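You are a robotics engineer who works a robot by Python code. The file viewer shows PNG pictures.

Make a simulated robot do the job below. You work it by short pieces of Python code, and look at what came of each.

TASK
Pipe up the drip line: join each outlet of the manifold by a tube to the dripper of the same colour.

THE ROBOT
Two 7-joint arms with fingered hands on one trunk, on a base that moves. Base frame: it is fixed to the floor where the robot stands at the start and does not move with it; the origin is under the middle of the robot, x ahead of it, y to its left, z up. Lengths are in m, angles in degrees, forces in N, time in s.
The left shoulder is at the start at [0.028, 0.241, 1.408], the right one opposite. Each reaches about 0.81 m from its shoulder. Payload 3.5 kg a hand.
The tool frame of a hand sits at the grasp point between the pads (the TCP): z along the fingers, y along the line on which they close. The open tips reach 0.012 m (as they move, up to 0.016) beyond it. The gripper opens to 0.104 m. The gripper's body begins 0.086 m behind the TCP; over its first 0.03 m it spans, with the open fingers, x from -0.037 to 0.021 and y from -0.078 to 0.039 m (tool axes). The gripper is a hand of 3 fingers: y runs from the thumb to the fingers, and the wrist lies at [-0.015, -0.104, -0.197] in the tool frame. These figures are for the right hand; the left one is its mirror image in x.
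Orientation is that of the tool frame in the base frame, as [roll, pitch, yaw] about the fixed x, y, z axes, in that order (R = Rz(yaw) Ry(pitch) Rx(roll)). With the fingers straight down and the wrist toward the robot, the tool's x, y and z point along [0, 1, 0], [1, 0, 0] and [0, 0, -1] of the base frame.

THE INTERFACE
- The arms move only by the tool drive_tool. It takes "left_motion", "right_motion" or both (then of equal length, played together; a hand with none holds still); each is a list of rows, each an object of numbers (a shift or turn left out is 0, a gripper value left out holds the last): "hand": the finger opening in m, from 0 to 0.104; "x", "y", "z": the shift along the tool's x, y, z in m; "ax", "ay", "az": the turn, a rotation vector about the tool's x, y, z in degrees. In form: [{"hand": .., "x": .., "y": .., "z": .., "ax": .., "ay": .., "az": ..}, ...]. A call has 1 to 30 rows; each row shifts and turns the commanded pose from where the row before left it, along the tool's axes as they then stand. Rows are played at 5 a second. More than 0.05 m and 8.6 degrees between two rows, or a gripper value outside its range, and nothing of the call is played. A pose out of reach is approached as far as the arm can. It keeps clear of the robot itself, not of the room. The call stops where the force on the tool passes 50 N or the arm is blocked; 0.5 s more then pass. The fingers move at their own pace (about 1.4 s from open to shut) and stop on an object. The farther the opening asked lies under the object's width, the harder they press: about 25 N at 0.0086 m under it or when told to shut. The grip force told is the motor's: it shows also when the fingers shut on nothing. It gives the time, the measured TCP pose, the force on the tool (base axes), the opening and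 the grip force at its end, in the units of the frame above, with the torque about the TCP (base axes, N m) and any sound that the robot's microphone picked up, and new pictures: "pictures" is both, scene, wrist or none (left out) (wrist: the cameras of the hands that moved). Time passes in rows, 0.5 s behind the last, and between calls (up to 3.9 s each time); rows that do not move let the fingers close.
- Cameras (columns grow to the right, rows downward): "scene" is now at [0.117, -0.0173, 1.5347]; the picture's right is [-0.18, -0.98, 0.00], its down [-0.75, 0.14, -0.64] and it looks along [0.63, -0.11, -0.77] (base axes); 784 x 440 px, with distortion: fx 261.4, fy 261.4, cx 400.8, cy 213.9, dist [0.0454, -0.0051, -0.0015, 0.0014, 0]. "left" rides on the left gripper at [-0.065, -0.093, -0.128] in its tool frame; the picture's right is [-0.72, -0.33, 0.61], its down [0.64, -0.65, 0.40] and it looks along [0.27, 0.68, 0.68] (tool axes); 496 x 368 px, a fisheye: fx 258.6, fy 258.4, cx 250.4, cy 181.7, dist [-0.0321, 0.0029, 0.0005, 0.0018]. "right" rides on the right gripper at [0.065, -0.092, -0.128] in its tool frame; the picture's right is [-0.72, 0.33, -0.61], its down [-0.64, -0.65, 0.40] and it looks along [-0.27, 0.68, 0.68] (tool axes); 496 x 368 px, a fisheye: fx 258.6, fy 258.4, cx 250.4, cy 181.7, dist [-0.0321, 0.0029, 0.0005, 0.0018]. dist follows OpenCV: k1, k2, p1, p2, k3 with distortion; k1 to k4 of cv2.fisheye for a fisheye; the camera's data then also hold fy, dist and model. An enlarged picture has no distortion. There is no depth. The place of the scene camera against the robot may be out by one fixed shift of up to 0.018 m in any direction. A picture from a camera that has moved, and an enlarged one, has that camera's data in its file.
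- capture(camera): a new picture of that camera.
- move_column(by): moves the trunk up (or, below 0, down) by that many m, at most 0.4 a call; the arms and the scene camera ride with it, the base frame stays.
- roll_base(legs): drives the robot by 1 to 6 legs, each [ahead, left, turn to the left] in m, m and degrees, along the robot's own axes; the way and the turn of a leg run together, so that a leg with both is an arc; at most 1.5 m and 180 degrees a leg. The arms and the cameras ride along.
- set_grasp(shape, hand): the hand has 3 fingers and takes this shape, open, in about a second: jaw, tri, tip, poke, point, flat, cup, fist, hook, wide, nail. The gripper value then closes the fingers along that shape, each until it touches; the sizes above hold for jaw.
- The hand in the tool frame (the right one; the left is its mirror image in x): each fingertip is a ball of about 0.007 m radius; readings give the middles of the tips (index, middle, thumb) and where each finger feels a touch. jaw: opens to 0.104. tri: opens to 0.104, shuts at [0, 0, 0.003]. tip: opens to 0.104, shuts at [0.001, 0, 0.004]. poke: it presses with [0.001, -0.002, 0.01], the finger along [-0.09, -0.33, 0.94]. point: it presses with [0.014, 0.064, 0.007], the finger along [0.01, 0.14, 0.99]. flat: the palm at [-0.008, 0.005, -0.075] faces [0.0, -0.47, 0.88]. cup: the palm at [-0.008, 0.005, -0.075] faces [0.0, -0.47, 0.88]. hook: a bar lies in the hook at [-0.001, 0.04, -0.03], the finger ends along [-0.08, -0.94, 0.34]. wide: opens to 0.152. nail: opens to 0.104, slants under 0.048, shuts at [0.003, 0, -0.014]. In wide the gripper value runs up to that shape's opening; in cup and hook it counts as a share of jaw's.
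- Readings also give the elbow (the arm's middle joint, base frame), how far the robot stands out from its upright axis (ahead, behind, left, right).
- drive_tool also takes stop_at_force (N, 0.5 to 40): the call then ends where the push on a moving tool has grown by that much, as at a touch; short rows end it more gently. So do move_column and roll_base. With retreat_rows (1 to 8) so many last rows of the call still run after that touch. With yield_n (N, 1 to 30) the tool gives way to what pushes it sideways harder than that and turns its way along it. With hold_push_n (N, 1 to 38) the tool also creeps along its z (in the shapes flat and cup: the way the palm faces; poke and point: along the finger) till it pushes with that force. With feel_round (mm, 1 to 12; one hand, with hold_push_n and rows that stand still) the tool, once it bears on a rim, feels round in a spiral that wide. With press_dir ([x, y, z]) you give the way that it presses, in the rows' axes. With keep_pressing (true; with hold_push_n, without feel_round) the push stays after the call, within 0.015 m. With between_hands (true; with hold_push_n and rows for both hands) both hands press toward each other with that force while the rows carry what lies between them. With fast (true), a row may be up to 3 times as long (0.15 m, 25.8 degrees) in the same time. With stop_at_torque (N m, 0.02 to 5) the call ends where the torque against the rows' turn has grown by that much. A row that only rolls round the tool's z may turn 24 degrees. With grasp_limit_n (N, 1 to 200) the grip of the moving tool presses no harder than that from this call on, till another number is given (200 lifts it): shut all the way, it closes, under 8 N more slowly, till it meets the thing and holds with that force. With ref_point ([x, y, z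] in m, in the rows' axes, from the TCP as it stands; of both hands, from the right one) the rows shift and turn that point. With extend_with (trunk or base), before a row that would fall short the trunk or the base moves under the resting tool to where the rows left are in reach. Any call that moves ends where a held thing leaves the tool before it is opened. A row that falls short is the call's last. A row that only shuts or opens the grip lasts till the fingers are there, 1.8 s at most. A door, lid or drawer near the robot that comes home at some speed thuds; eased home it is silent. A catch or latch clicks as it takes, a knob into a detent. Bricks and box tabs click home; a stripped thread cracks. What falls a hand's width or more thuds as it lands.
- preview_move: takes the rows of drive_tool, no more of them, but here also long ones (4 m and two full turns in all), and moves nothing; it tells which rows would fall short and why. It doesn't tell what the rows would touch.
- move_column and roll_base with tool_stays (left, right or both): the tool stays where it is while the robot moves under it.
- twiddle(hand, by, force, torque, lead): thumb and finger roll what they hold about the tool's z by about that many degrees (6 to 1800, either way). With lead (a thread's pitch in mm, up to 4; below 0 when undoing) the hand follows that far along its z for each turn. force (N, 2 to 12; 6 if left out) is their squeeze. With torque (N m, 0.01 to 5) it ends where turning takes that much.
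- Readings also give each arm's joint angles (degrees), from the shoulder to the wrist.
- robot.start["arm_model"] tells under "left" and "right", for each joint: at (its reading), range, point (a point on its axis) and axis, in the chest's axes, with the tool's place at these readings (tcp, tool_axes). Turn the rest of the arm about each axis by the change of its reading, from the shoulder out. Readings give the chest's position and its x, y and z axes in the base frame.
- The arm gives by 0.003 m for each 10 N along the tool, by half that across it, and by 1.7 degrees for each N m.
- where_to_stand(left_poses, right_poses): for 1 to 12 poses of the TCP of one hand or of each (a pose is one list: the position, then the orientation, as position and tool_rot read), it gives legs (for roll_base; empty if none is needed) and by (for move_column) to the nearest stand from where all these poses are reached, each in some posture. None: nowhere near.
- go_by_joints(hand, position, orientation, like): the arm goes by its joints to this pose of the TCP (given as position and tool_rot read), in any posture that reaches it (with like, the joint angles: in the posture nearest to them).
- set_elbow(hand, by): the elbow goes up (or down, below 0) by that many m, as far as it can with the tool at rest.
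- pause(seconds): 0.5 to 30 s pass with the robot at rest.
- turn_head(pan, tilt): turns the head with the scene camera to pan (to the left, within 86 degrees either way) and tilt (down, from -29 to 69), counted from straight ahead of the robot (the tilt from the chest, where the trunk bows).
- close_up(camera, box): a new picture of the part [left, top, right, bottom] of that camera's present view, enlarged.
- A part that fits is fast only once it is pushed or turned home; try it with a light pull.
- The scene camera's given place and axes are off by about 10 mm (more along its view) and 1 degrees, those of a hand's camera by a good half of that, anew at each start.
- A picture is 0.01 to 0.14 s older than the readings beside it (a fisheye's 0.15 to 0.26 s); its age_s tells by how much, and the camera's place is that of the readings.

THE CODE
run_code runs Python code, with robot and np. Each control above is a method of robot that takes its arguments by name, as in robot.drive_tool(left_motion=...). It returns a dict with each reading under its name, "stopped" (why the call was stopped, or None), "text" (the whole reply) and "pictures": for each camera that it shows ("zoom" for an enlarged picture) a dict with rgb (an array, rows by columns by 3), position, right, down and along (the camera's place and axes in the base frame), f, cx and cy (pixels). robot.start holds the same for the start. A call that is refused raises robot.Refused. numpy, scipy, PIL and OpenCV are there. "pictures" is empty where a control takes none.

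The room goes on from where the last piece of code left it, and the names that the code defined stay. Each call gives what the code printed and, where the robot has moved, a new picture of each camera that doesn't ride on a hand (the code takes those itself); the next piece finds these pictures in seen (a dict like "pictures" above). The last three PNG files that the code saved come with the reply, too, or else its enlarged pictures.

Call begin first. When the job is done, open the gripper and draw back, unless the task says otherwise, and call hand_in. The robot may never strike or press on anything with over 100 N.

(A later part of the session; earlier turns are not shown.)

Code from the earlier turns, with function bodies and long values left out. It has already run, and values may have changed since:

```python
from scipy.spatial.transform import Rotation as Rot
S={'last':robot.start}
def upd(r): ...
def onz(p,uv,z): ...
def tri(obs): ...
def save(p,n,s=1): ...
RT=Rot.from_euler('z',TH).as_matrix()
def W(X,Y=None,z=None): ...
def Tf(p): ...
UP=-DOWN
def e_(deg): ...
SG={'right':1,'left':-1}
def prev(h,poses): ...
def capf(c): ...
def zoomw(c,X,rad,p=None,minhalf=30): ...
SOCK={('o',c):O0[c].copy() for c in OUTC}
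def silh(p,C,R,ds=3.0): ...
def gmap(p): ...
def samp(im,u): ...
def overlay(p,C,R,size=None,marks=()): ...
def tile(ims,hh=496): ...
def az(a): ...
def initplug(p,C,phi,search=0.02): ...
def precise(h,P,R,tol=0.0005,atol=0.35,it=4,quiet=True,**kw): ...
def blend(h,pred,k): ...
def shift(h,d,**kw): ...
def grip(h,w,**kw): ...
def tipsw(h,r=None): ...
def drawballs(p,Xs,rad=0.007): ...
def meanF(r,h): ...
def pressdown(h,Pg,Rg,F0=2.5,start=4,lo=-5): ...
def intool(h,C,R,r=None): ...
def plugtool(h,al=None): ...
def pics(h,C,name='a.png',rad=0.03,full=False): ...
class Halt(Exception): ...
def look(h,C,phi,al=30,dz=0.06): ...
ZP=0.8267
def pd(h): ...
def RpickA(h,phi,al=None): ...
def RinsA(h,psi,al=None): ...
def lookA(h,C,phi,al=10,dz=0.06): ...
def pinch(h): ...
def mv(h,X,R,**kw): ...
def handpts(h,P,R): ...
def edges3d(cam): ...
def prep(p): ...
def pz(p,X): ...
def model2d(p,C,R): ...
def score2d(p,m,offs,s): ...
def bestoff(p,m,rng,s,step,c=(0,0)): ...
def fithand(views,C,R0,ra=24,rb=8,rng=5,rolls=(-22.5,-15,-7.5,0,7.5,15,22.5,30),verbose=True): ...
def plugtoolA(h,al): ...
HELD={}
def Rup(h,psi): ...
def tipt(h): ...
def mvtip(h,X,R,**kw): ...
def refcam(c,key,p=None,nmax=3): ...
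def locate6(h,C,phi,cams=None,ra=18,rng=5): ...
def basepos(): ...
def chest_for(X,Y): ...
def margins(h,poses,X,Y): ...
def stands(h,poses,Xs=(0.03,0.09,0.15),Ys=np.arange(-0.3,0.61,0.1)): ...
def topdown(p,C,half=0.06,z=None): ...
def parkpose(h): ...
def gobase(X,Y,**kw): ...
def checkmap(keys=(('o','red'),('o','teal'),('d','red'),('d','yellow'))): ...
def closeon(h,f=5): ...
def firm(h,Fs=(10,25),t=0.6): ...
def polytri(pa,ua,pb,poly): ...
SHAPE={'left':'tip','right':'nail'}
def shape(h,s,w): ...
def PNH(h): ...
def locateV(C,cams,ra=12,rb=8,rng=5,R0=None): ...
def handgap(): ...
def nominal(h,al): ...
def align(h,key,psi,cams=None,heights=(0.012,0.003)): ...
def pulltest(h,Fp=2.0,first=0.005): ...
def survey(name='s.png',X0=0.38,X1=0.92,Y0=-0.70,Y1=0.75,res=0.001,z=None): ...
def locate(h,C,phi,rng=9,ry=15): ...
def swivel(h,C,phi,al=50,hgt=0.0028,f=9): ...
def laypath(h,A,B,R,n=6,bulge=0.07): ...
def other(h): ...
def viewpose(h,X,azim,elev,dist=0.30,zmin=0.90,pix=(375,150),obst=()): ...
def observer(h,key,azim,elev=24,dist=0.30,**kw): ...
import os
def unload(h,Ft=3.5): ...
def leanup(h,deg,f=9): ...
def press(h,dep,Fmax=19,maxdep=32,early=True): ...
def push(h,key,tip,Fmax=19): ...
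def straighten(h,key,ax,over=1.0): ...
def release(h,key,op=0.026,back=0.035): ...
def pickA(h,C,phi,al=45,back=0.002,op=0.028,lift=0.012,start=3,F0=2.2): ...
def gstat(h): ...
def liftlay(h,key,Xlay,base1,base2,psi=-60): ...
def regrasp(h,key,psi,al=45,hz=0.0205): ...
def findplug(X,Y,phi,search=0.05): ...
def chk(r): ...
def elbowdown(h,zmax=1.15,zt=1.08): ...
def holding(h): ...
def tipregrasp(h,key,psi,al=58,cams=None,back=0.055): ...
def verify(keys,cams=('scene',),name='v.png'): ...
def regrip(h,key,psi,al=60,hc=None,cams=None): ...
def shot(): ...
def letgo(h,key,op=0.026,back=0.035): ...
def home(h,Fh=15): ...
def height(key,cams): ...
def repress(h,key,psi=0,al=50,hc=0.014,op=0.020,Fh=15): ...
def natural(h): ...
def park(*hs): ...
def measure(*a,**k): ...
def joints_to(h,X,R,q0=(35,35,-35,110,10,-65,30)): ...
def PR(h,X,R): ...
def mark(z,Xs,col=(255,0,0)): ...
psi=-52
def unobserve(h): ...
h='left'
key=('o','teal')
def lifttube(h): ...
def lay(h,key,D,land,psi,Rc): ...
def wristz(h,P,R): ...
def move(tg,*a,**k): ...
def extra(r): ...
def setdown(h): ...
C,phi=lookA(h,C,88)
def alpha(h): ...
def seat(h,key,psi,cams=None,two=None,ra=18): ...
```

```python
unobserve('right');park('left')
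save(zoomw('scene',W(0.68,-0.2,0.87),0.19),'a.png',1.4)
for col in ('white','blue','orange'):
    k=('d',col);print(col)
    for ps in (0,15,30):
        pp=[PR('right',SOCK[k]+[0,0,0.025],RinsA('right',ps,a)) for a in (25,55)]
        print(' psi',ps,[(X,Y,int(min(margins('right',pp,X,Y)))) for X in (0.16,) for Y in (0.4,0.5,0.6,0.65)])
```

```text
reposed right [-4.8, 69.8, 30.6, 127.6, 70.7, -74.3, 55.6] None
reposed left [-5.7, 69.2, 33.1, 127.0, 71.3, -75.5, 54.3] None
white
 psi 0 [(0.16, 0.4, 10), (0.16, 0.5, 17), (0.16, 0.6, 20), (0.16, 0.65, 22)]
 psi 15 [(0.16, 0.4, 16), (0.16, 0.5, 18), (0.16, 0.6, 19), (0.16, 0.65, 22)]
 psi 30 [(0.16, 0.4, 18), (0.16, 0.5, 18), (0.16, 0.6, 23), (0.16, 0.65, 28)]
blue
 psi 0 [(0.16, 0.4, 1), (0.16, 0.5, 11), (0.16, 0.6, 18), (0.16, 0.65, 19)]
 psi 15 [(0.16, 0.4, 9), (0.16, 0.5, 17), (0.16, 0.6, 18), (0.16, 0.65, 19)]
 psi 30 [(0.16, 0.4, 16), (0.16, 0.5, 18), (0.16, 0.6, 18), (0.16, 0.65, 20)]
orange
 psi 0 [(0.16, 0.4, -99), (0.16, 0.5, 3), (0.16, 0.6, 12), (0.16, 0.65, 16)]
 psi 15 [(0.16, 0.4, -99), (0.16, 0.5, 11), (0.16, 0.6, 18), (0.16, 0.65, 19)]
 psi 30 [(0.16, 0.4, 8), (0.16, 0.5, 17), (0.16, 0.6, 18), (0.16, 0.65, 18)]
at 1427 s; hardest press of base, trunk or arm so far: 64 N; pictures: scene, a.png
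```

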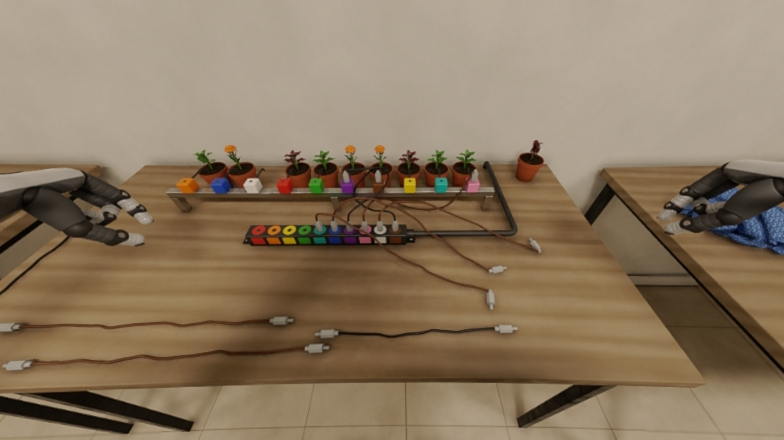

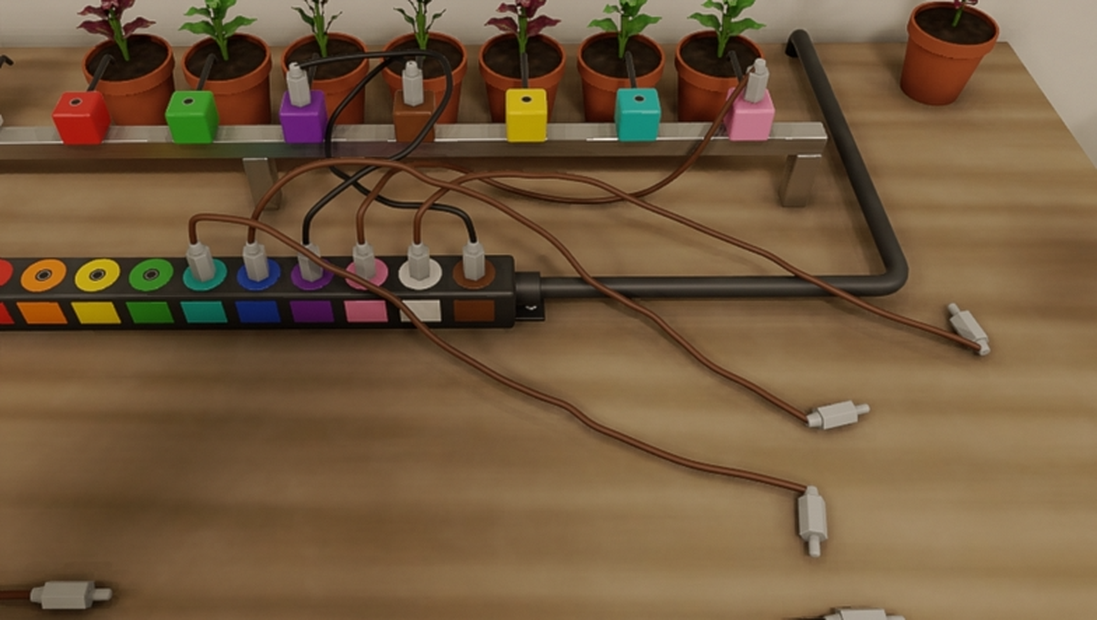

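```python
gobase(0.14,-0.2);h='right';shape(h,'tip',0.024)
Rg=RpickA(h,-122,-15)
joints_to(h,W(0.66,-0.36,0.99),Rg)
za=zoomw(h,W(0.70,-0.27,0.85),0.10);zb=zoomw('scene',W(0.70,-0.27,0.85),0.09)
save(za,'a.png',1.5);save(zb,'b.png',1.5);print(Tf(za['position']),Tf(zb['position']))
```

```text
base (array([ 0.1381, -0.2032]), -0.10000000000000053) None []
by joints [58.0, 32.1, -49.5, 117.9, 25.7, -106.4, 89.2] elbow z 1.0578
[ 0.6019 -0.2937  1.1283] [ 0.3067 -0.1871  1.3512]
at 1432 s; hardest press of base, trunk or arm so far: 64 N; pictures: scene, a.png, b.png
```

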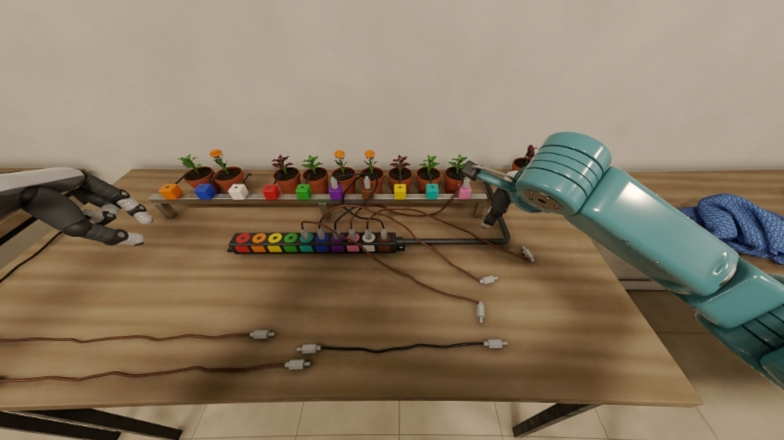

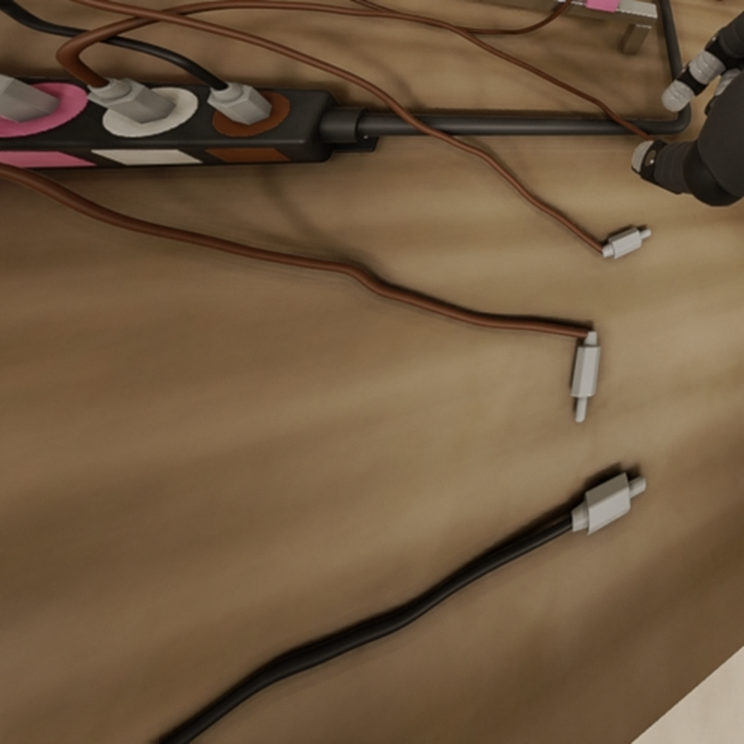

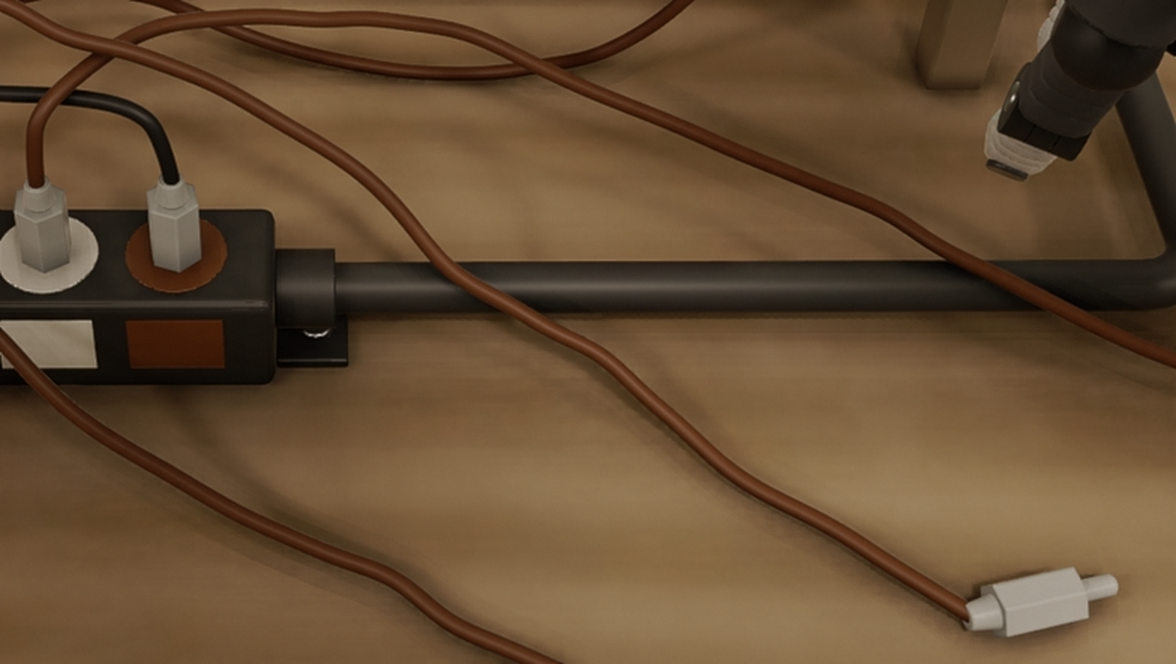

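```python
def course(za,pa,zb,pb):
    TP=[]
    for u in pa:
        X,e=polytri(za,u,zb,pb);TP.append(X)
    TP=np.array(TP);s=np.r_[0,np.cumsum(np.linalg.norm(np.diff(TP,axis=0),axis=1))]
    for X,t in zip(TP,s): print(Tf(X).round(3),'s=%.3f'%t)
    return TP
TP=course(zb,np.array([(968,612),(850,540),(740,478),(670,415),(600,352),(520,312),(450,268),(370,180)])/1.5,za,np.array([(606,252),(560,218),(528,198),(505,175),(484,155),(450,140),(415,123),(385,97),(355,78),(300,58)])/1.5)
print(Tf(onz(zb,(700/1.5,286/1.5),0.84)))
```

```text
[ 0.622 -0.367  0.826] s=0.000
[ 0.645 -0.339  0.826] s=0.036
[ 0.666 -0.311  0.827] s=0.071
[ 0.682 -0.292  0.835] s=0.097
[ 0.7   -0.273  0.842] s=0.124
[ 0.71  -0.25   0.848] s=0.150
[ 0.719 -0.229  0.858] s=0.175
[ 0.734 -0.206  0.88 ] s=0.210
[ 0.7257 -0.3061  0.84  ]
at 1432 s; hardest press of base, trunk or arm so far: 64 N; pictures: none, as the robot has not moved
```

```python
A=TP[3]+(TP[4]-TP[3])*0.1;Rg=RpickA(h,-126,-12)
mv(h,A-Rg[:,2]*0.035,Rg,step=0.015,hold=2,stop_at_force=3)
za=zoomw(h,A,0.05);zb=zoomw('scene',A,0.05)
save(tile([mark(za,[A,*TP]),mark(zb,[A,*TP])],420),'a.png');gstat(h)
```

```text
right grip 0.0212 0.1 None [52.1, 19.3, -61.4, 98.7, 10.3, -96.5, 96.0]
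at 1438 s; hardest press of base, trunk or arm so far: 64 N; pictures: scene, a.png
```

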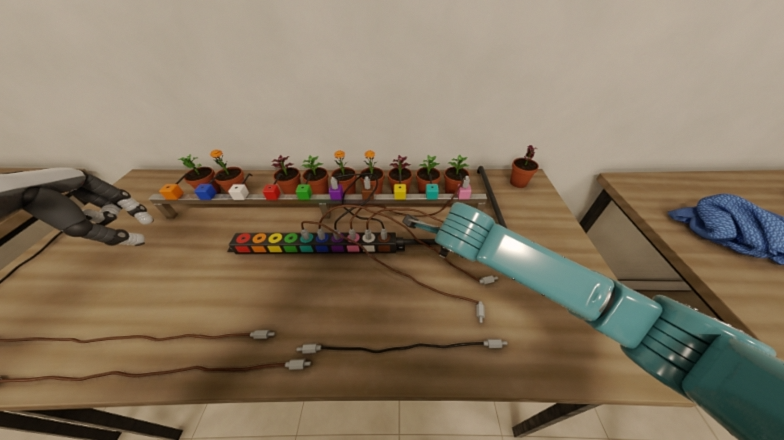

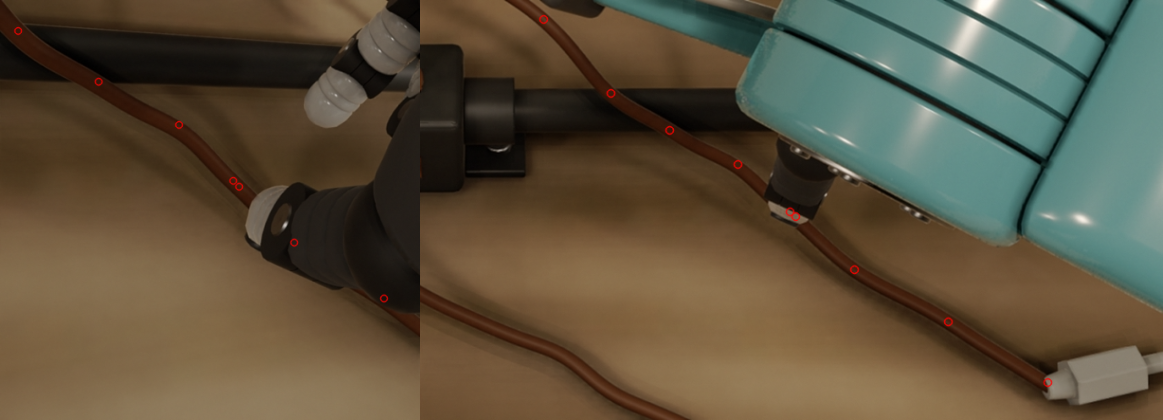

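```python
mv(h,A+Rg[:,2]*0.001,Rg,step=0.008,hold=2,stop_at_force=3)
r=closeon(h,8)
mv(h,W(0.675,-0.275,0.92),RpickA(h,-118,-8),step=0.012,stop_at_force=3)
mv(h,W(0.66,-0.20,1.04),RpickA(h,-90,10),step=0.014,astep=5,stop_at_force=3)
mv(h,W(0.67,-0.09,1.13),RpickA(h,-45,22),step=0.014,astep=5,hold=3,stop_at_force=3);gstat(h)
save(zoomw('scene',W(0.72,-0.08,1.0),0.17),'a.png',1.3)
```

```text
closed 0.0002 8.2 [-0.31  0.03  0.49] [[0.0006, 0.006, 0.0051], [-0.0092, -0.0029, -0.05], [0.0008, -0.0095, 0.0044]] None
right grip 0.0002 8.3 None [110.5, -4.4, -86.8, 76.7, 64.9, -76.5, 32.6]
at 1459 s; hardest press of base, trunk or arm so far: 64 N; pictures: scene, a.png
```

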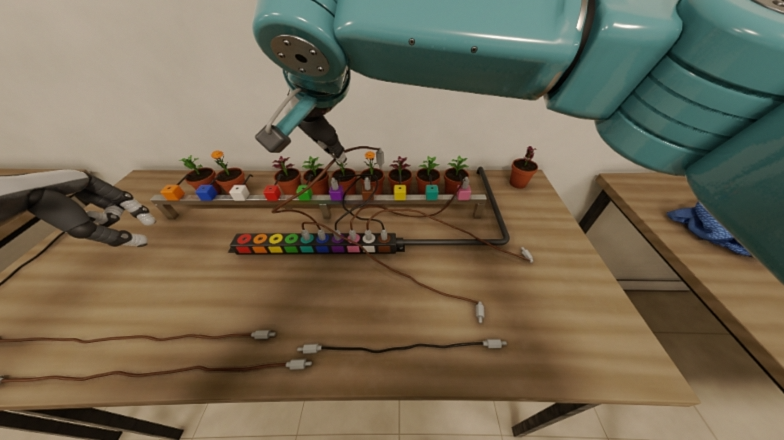

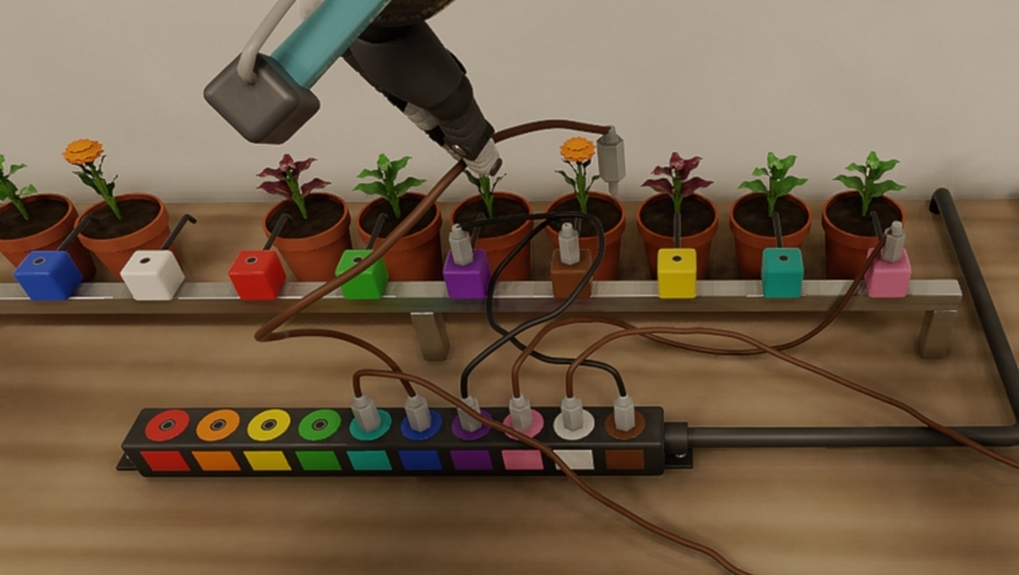

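```python
gobase(0.14,0.0,tool_stays=h);gstat(h)
mv(h,W(0.69,0.05,1.15),RpickA(h,-10,26),step=0.014,astep=5,hold=2,stop_at_force=3);gstat(h)
save(zoomw('scene',W(0.72,0.05,1.0),0.17),'a.png')
gobase(0.15,0.14,tool_stays=h);gstat(h)
mv(h,W(0.70,0.18,1.11),RpickA(h,35,28),step=0.014,astep=5,hold=5,stop_at_force=3);gstat(h)
zb=zoomw('scene',W(0.74,0.15,1.0),0.17);save(zb,'b.png',1.3);zc=capf('left');save(zc,'c.png',1.3)
```

```text
base (array([0.1369, 0.002 ]), -0.10000000000000053) None []
right grip 0.0002 7.6 None [108.2, 33.3, -84.3, 108.0, 67.5, -75.7, 25.5]
right grip 0.0002 7.8 None [104.8, 15.2, -79.7, 86.8, 79.4, -62.2, -13.2]
base (array([0.1544, 0.1411]), 0.09999999999999964) None []
right grip 0.0002 8.2 None [101.5, 39.3, -75.4, 102.7, 86.3, -63.6, -22.6]
right grip 0.0002 8.0 None [93.6, 14.0, -69.8, 69.4, 108.6, -71.8, -81.3]
at 1482 s; hardest press of base, trunk or arm so far: 64 N; pictures: scene, a.png, b.png, c.png
```

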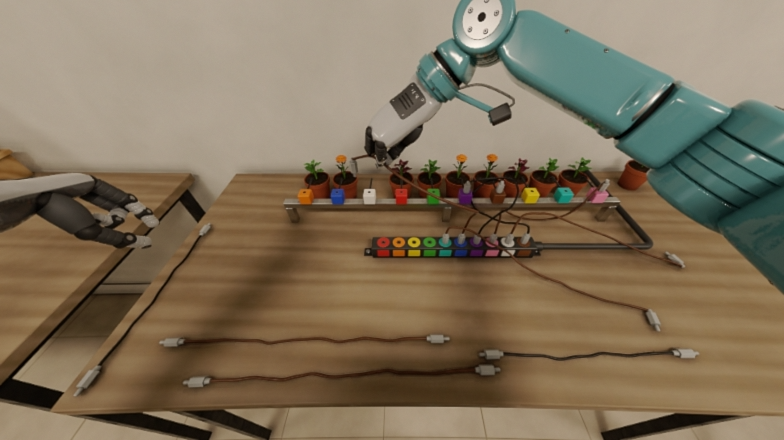

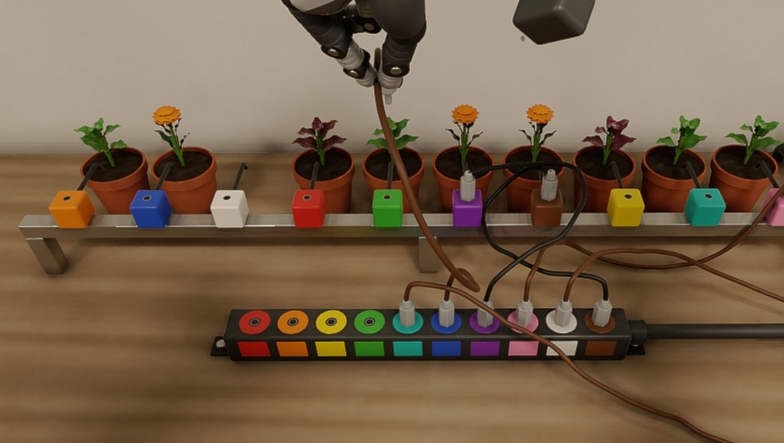

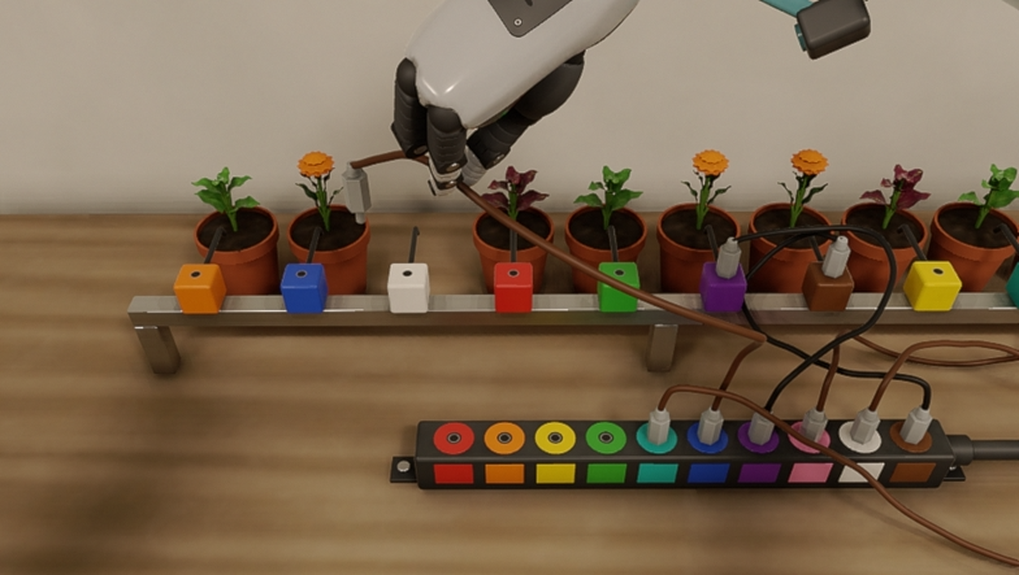

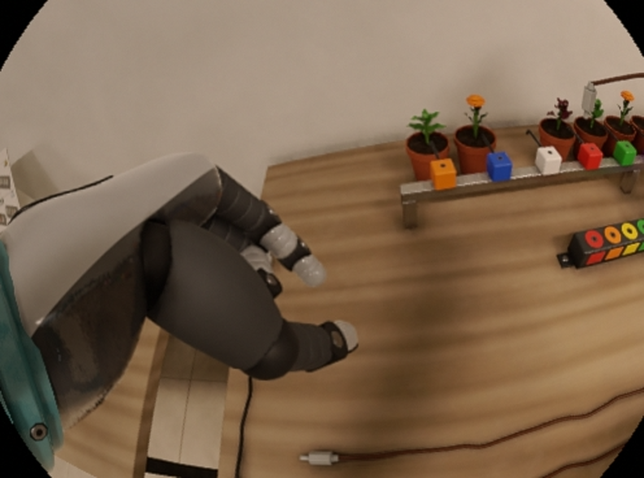

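```python
C,e=tri([(zb,(357/1.3,191/1.3)),(zc,(589/1.3,98/1.3))]);print(Tf(C),e)
def todangle(h,C,psi,al=55):
    o=other(h);C,Rp=locateV(C,['scene',h],rng=7)
    Rl=RinsA(h,psi,al);shape(h,'tip',0.03)
    joints_to(h,C-e_(psi)*0.14+UP*0.03,Rl)
    mv(h,C-e_(psi)*0.045+UP*0.015,Rl,step=0.015,hold=3,stop_at_force=3);gstat(h)
    C,Rp=locateV(C,['scene',h,o]);save(tile(S['ovs'],330),'a.png')
    mv(h,C+UP*0.003-e_(psi)*0.022+UP*0.006,Rl,step=0.008,hold=2,stop_at_force=3)
    C,Rp=locateV(C,['scene',h,o],ra=4,rb=0);save(tile(S['ovs'],330),'b.png');return C,Rp
h='left';psi=-55;C,Rp=todangle(h,C,psi)
```

```text
[0.7687 0.2447 1.0559] [np.float64(0.0006744685609416455), np.float64(0.0006744685609414723)]
handfit [ 0.3  0.  -0.6] scores [ 63. 112.] alts [(174, [0.0, 0.0, -0.0]), (174, [0.0, 0.0, -0.0]), (118, [1.0, 1.0, 32.0])] ray miss mm [0.1 0.1]
plug [0.768  0.2447 1.0559] tilt [-0.3  0. ] vertex azimuth 30.6
by joints [57.7, 52.4, -39.1, 124.8, 40.8, -86.5, 98.1] elbow z 1.1176
left grip 0.0315 0.0 None [63.5, 34.7, -47.4, 111.3, 30.0, -88.5, 98.3]
handfit [ 0.3 -0.2 -1.4] scores [28. 17. 61.] alts [(107, [0.0, -0.0, -1.0]), (106, [0.0, -0.0, -1.0]), (99, [0.0, -0.0, -1.0])] ray miss mm [0.4 0.4 0.1]
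plug [0.7671 0.2447 1.0566] tilt [-0.3 -0.2] vertex azimuth 31.4
handfit [ 0.1 -0.1 -0.9] scores [26. 23. 70.] alts [(119, [0.0, -0.0, -1.0]), (118, [0.0, -0.0, -1.0]), (113, [-0.0, 0.0, -1.0])] ray miss mm [0.4 0.5 0.3]
plug [0.7666 0.2443 1.0569] tilt [-0.1 -0.1] vertex azimuth 30.9
at 1491 s; hardest press of base, trunk or arm so far: 64 N; pictures: scene, a.png, b.png
```

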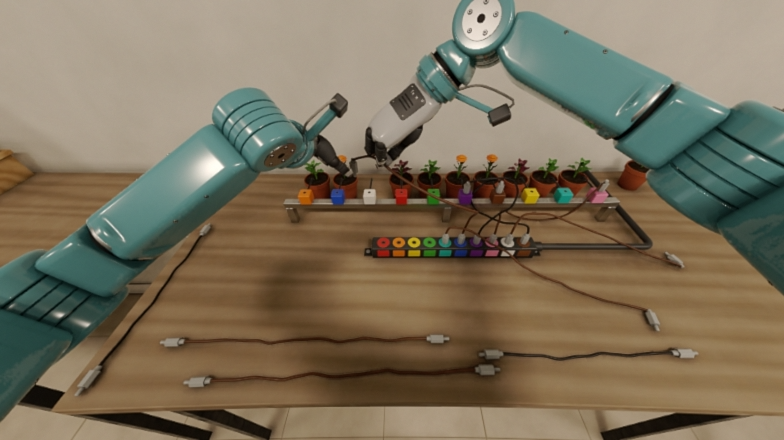

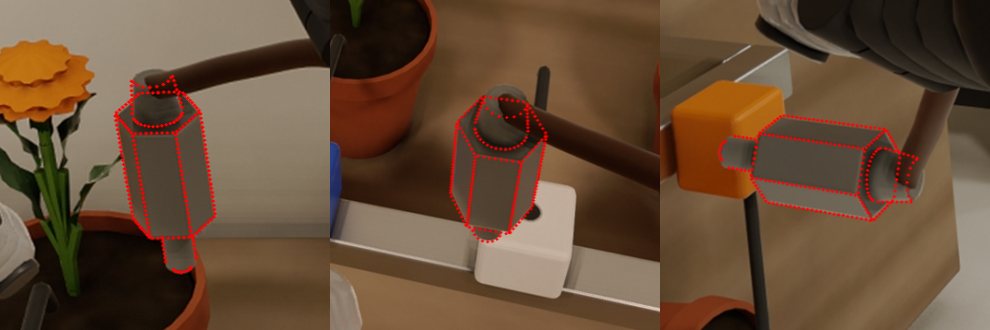

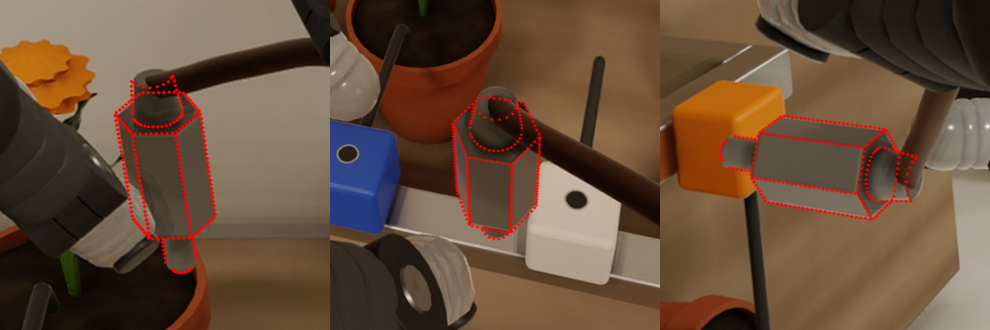

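```python
def takedangle(h,C,psi,al=55):
    Rl=RinsA(h,psi,al);X=C+UP*0.003
    mv(h,X-e_(psi)*0.022+UP*0.006,Rl,step=0.008,astep=4,hold=1,stop_at_force=3)
    mv(h,X,Rl,step=0.005,hold=1,k=0.1)
    closeon(h,6);r=firm(h,(25,),t=0.4)
    if not holding(h): raise Halt('missed')
    nominal(h,al);HELD[h]=(HELD[h][0]+HELD[h][1][:,0]*0.003,HELD[h][1])
    o=other(h);upd(robot.drive_tool(**{o+'_motion':[{'hand':0.03}]},grasp_limit_n=8))
    chk(shift(o,-S['cmd'][o][1][:,2]*0.05+UP*0.015,step=0.015,quiet=True,stop_at_force=3))
takedangle(h,C,-78)
mv('right',W(0.62,0.02,1.16),RpickA('right',-20,20));gstat('right')
key=('d','blue');psi=-50
mvtip(h,SOCK[key]+RT@np.array([-0.035,-0.01,0.06]),Rup(h,psi),step=0.012,astep=4,stop_at_force=3)
save(zoomw('scene',W(0.76,0.15,0.95),0.17),'a.png',1.3)
P,R=viewpose('right',SOCK[key]+[0,0,0.02],-100,30,0.30);print(prev('right',[(P+[0,0,0.05],R),(P,R)]))
```

```text
closed 0.0111 6.2 [ 0.16 -0.15  0.05] [[-0.0011, 0.0104, 0.004], [0.008, -0.0026, -0.0548], [0.0003, -0.0132, 0.0029]] [[-0.0005, 0.0066, 0.0037], None, [-0.0005, -0.0092, 0.0033]]
  firm 25 0.0094 25.1 [[0.0, 0.0066, 0.0028], None, [-0.0009, -0.007, 0.0036]]
right grip 0.0288 0.1 None [105.8, 47.3, -72.6, 117.6, 87.7, -71.1, -2.4]
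view [0.779 0.221 1.085] margin 36
right hand would fall short: row 2 (row 2: joint 7 at its end (1 is at the shoulder); short by 0.031 m and 0.0 degrees; another posture of the arm reaches the last pose; with extend_with the robot looks for a place from which the rows are in reach)
right fingertips at the last pose, as now bent (base frame): [[0.813, -0.071, 1.069], [0.795, -0.121, 1.096], [0.843, -0.093, 1.095]]
at 1507 s; hardest press of base, trunk or arm so far: 64 N; pictures: scene, a.png
```

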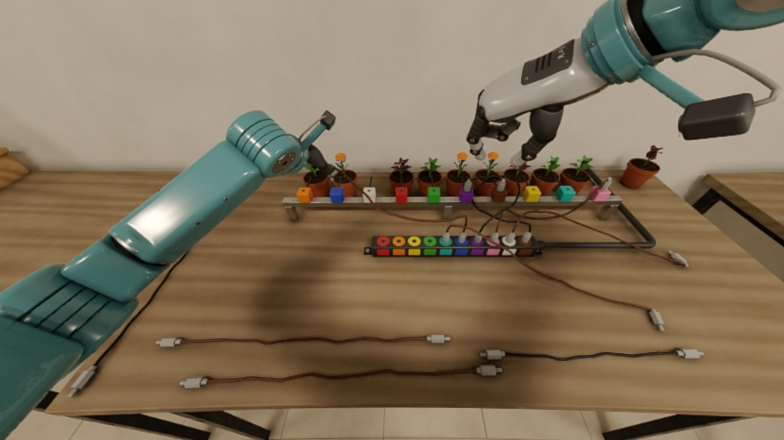

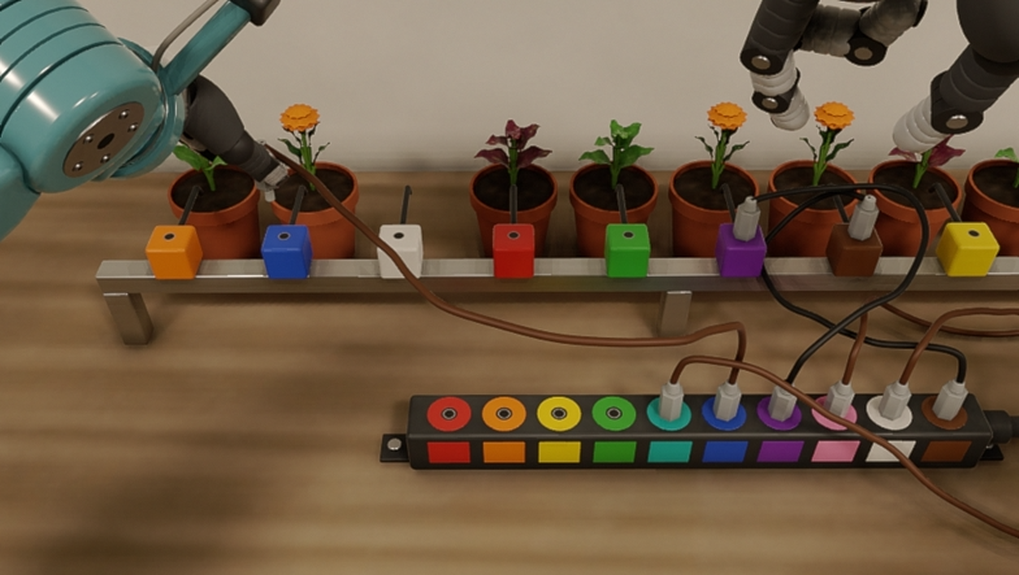

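```python
def observer2(o,key,azim,elev=30,dist=0.30):
    P,R=viewpose(o,SOCK[key]+[0,0,0.02],azim,elev,dist)
    upd(robot.drive_tool(**{o+'_motion':[{'hand':0.01}]}))
    P0=P+RT@np.array([-0.10,-0.06*SG[o],0.07]);joints_to(o,P0+R@PNH(o),R,q0=[35,45,-35,100,40,-50,20.])
    t=prev(o,[(P+[0,0,0.03],R),(P,R)])
    if 'every row' not in t: print(t);raise Halt('observer path')
    chk(move({o:(P+[0,0,0.03],R)},quiet=True));r=chk(move({o:(P,R)},hold=3,quiet=True,stop_at_force=4));print('observer joints',r[o+'_joint angles'])
observer2('right',key,-102)
cams=['right','scene']
measure(h,None,['right','left','scene'],ra=8,rolls=(-15,0,15),name='b.png')
seat(h,key,psi,cams=cams,ra=6)
height(key,['scene','right']);verify([key,('o','blue'),('o','teal')],cams=('scene',))
```

```text
view [0.777 0.223 1.085] margin 37
by joints [99.7, 38.1, -88.4, 98.8, -45.0, 37.3, 16.2] elbow z 1.2259
observer joints [88.9, 15.0, -83.3, 60.0, -42.4, 48.0, -2.4]
[ 1.4 -2.7  6. ] scores [48. 15. 29.]  in tool [1.8 2.6 6.2] alpha 52.4 tilt deg [-2.7  1.1]
[0.5 0.  0.4] scores [57. 21.]  in tool [ 1.6 -0.3  3.9] alpha 52.0 tilt deg [-0.1  0.7] tip-socket mm [-0.  -1.4 31. ]
[-0.3 -0.2 -0.3] scores [44. 22.]  in tool [1.  0.5 3.6] alpha 52.1 tilt deg [-0.2 -0.1] tip-socket mm [ 1.4 -0.9 11.3]
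[ 0.7  0.2 -0.8] scores [47. 25.]  in tool [ 1.3 -0.2  4.2] alpha 51.6 tilt deg [-0.1  0.6] tip-socket mm [-0.1 -0.   2.6]
-1:-0.3(0,0) 1:0.1(-0,1) 3:1.2(-0,-0) 5:2.6(0,0) 7:4.2(-0,-0) 9:4.2(-0,-0) 11:5.2(-0,-0) 13:7.4(-1,-0) 14:7.8(-1,0) 16:8.9(-0,1) 17:10.4(-1,0) 19:11.6(-0,1) 20:10.0(-0,1) SNAP grip 25.2
home at 14.74
unloaded [0.7162 0.3817 3.41  ] [[-0.001, 0.0068, 0.0027], None, [-0.0018, -0.007, 0.0027]]
('d', 'blue') centre height [('scene', 12.3, True), ('right', 11.9, True)]
('d', 'blue') centre height 13; ('o', 'blue') centre height 13; ('o', 'teal') centre height 12;
at 1542 s; hardest press of base, trunk or arm so far: 64 N; pictures: scene, b.png, a.png, v.png
```

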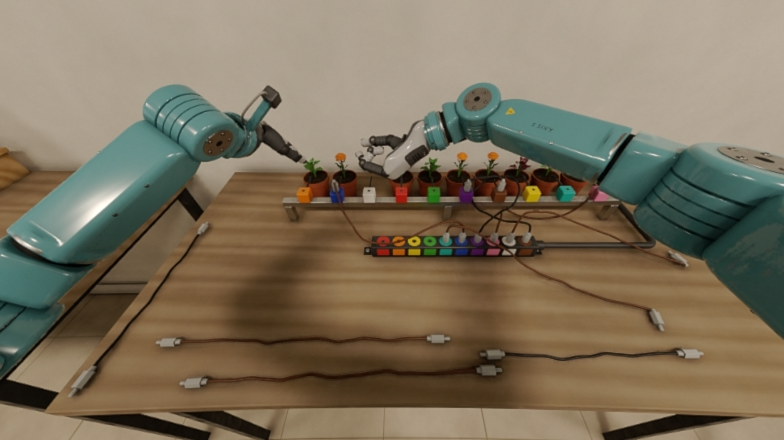

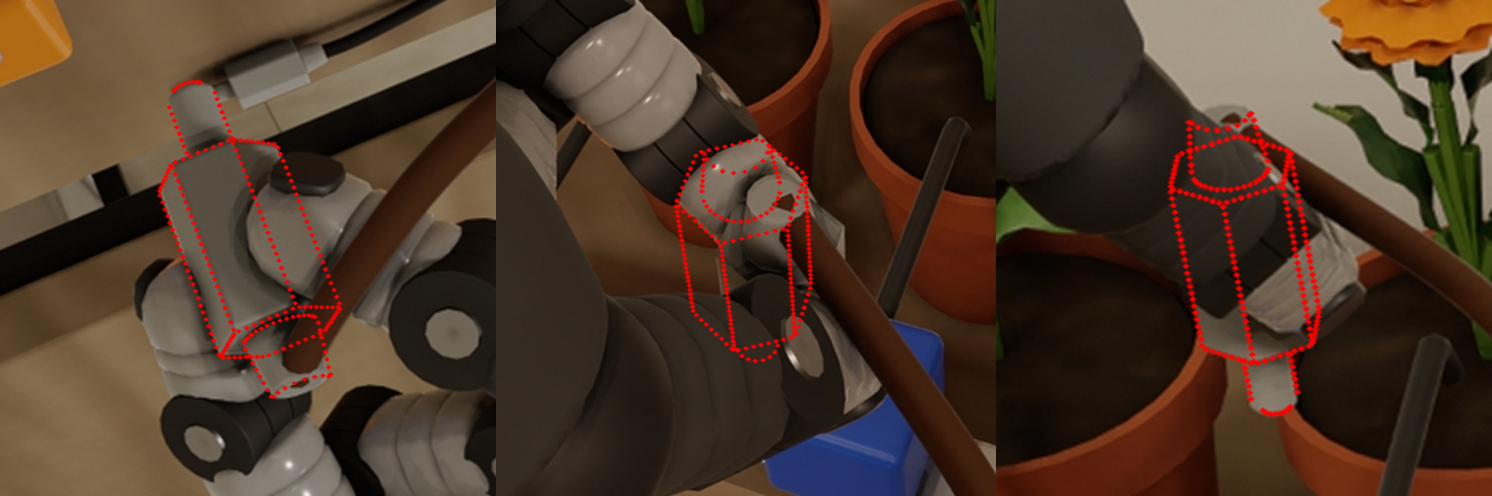

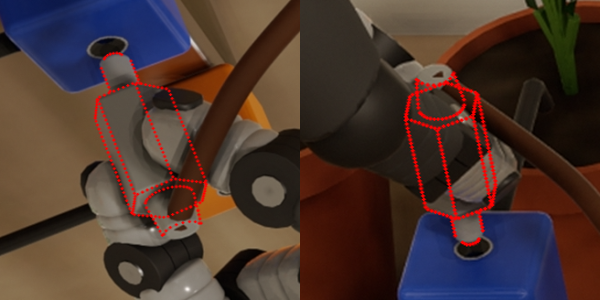

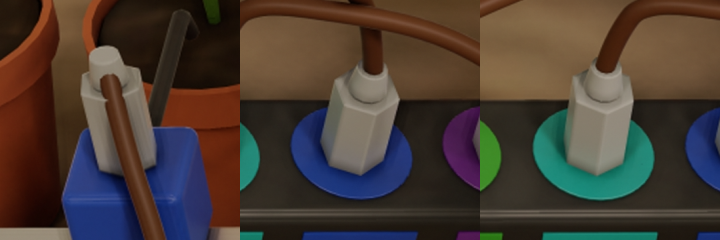

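```python
chk(shift('right',RT@np.array([-0.12,-0.08,0.06]),quiet=True,stop_at_force=4))
joints_to('right',parkpose('right')[0]+UP*0.03,parkpose('right')[1],q0=[0,65,30,125,70,-78,55])
mv('left',W(0.66,0.36,1.05),RinsA('left',-70,60))
Xc=W(0.745,0.17,0.88);za=zoomw('left',Xc,0.13);zb=zoomw('scene',Xc,0.11);save(za,'a.png',1.5);save(zb,'b.png',1.5)
```

```text
by joints [-2.0, 73.8, 32.3, 126.2, 75.3, -76.9, 57.0] elbow z 1.1466
at 1554 s; hardest press of base, trunk or arm so far: 64 N; pictures: scene, a.png, b.png
```

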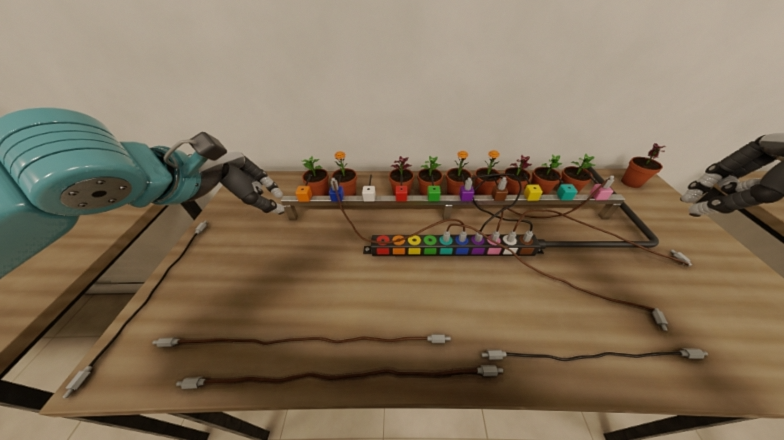

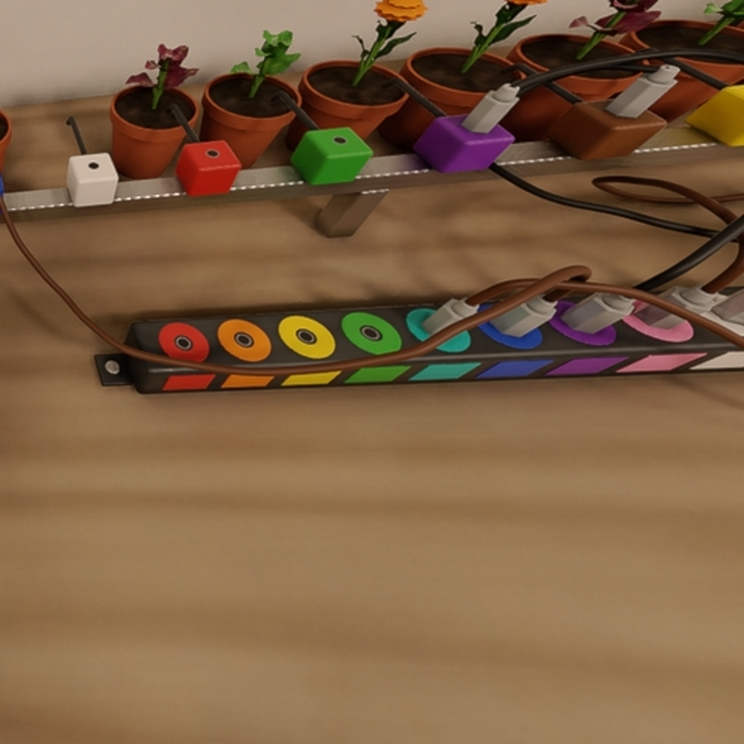

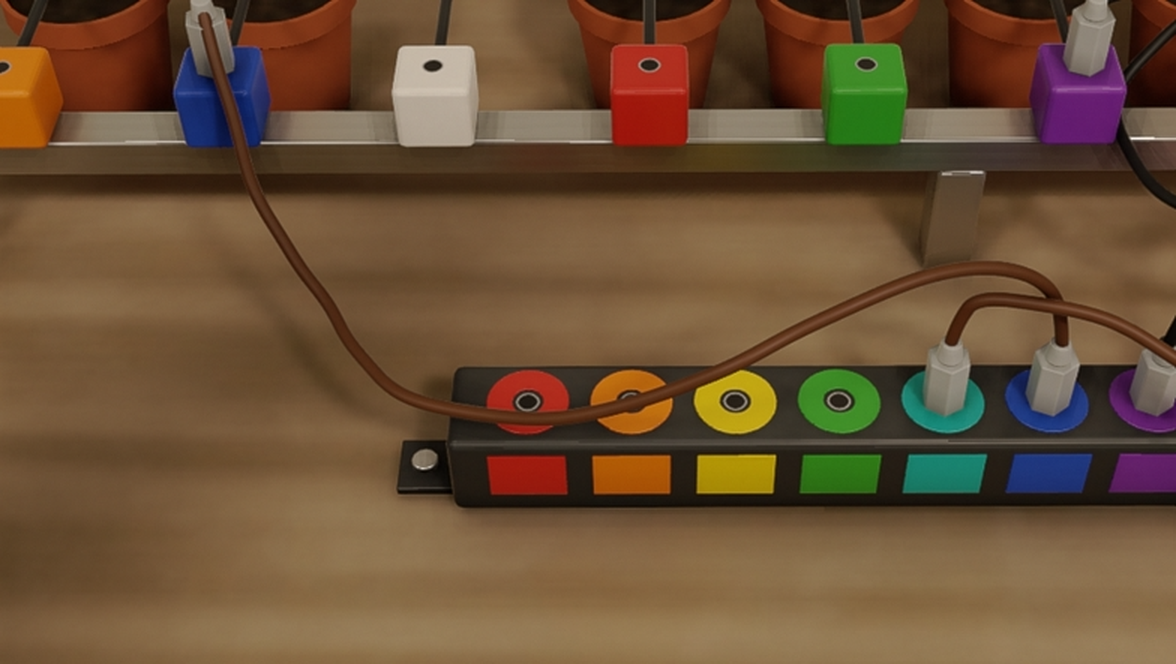

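```python
TP=course(zb,np.array([(250,185),(325,300),(400,393),(500,416),(600,411),(700,380),(800,330),(900,285),(985,268)])/1.5,za,np.array([(5,215),(35,265),(80,312),(125,350),(180,365),(250,370),(320,367),(400,358),(440,338),(490,310),(540,285),(580,270)])/1.5)
```

```text
[0.621 0.243 1.071] s=0.000
[0.648 0.238 1.002] s=0.074
[0.698 0.233 0.903] s=0.186
[0.691 0.199 0.898] s=0.220
[0.684 0.165 0.909] s=0.257
[0.676 0.133 0.933] s=0.298
[0.687 0.101 0.944] s=0.333
[0.699 0.069 0.951] s=0.368
[0.709 0.04  0.948] s=0.398
at 1554 s; hardest press of base, trunk or arm so far: 64 N; pictures: none, as the robot has not moved
```

```python
h='left';Rg=RpickA(h,92,-15)
print(prev(h,[PR(h,W(0.74,0.22,1.0),Rg)]))
mv(h,W(0.74,0.22,1.0),Rg,hold=2);gstat(h)
zc=zoomw('left',Xc,0.11);save(zc,'a.png',1.5);print(Tf(zc['position']),Tf(za['position']))
```

```text
every row is in reach
left fingertips at the last pose, as now bent (base frame): [[0.811, -0.082, 0.999], [0.789, -0.059, 1.046], [0.77, -0.079, 1.0]]
left grip 0.0256 0.0 None [71.2, 26.7, -57.0, 96.1, 42.5, -80.8, 62.7]
[0.6545 0.1869 1.141 ] [0.5723 0.3335 1.1915]
at 1556 s; hardest press of base, trunk or arm so far: 64 N; pictures: scene, a.png
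```

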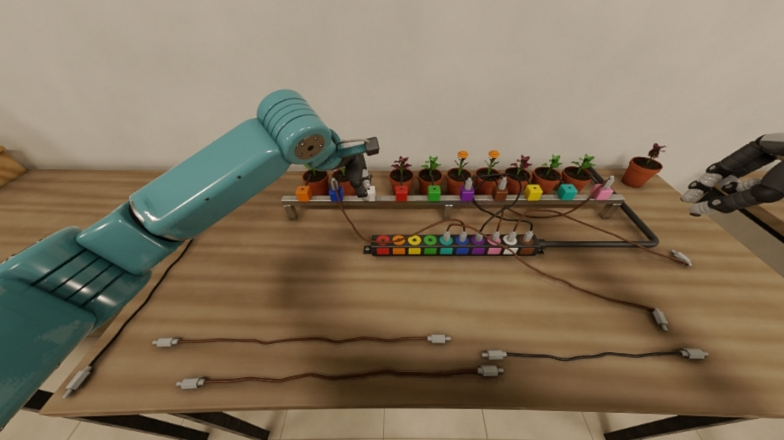

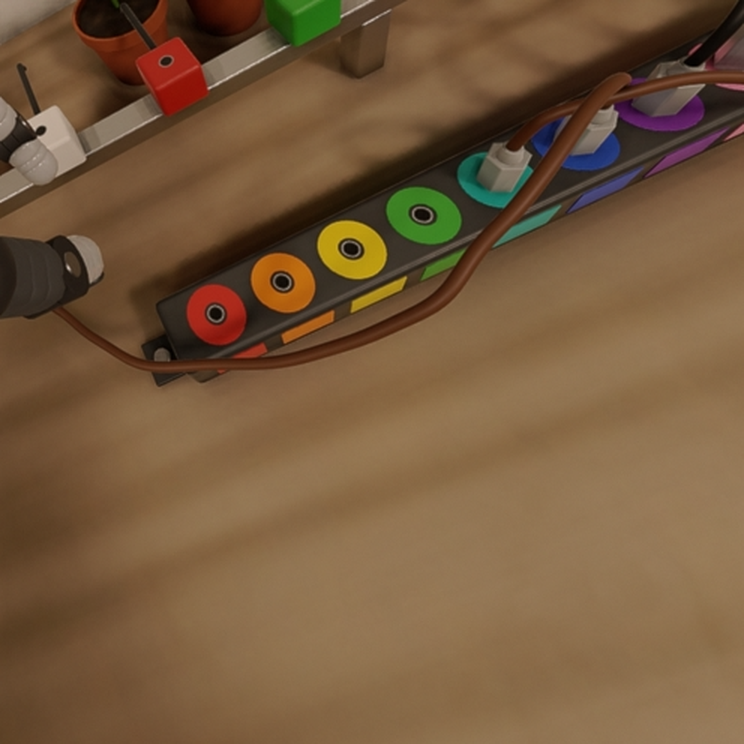

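```python
TP=course(zb,np.array([(325,300),(400,393),(500,416),(600,411),(700,380),(800,330),(900,285),(985,268)])/1.5,zc,np.array([(55,308),(100,342),(150,366),(200,367),(270,362),(340,344),(400,322),(440,297),(470,260),(520,205),(560,148),(600,98),(625,78)])/1.5)
```

```text
[0.758 0.267 0.886] s=0.000
[0.719 0.237 0.878] s=0.050
[0.701 0.2   0.886] s=0.091
[0.69  0.165 0.902] s=0.131
[0.684 0.133 0.924] s=0.171
[0.691 0.101 0.939] s=0.207
[0.704 0.068 0.947] s=0.243
[0.715 0.038 0.942] s=0.275
at 1556 s; hardest press of base, trunk or arm so far: 64 N; pictures: none, as the robot has not moved
```

```python
A=(TP[2]+TP[3])/2;Rg=RpickA(h,78,-12)
mv(h,A-Rg[:,2]*0.05,Rg,step=0.02,stop_at_force=3);mv(h,A+Rg[:,2]*0.001,Rg,step=0.01,hold=2,stop_at_force=3)
closeon(h,8);pics(h,A,'a.png',0.04)
def tilted(R,deg): return Rot.from_rotvec(-e_(90)*np.radians(deg)).as_matrix()@R
Rt=tilted(RpickA(h,85,-12),24);print((Rt[:,2]@RT).round(2))
mv(h,W(0.745,0.185,0.90),tilted(RpickA(h,82,-12),12),step=0.01,astep=4,stop_at_force=3)
mv(h,W(0.785,0.187,0.872),Rt,step=0.008,astep=4,hold=10,stop_at_force=3);gstat(h)
save(zoomw('scene',Xc,0.11),'b.png')
```

```text
closed 0.0 7.5 [-0.1   0.05 -0.07] [[-0.0018, 0.0049, 0.003], [0.0093, -0.0034, -0.0518], [-0.001, -0.0085, 0.0033]] None
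[ 0.38 -0.21 -0.9 ]
left grip 0.0 8.5 None [53.4, 21.7, -64.4, 85.8, 1.4, -48.6, 68.2]
at 1570 s; hardest press of base, trunk or arm so far: 64 N; pictures: scene, a.png, b.png
```

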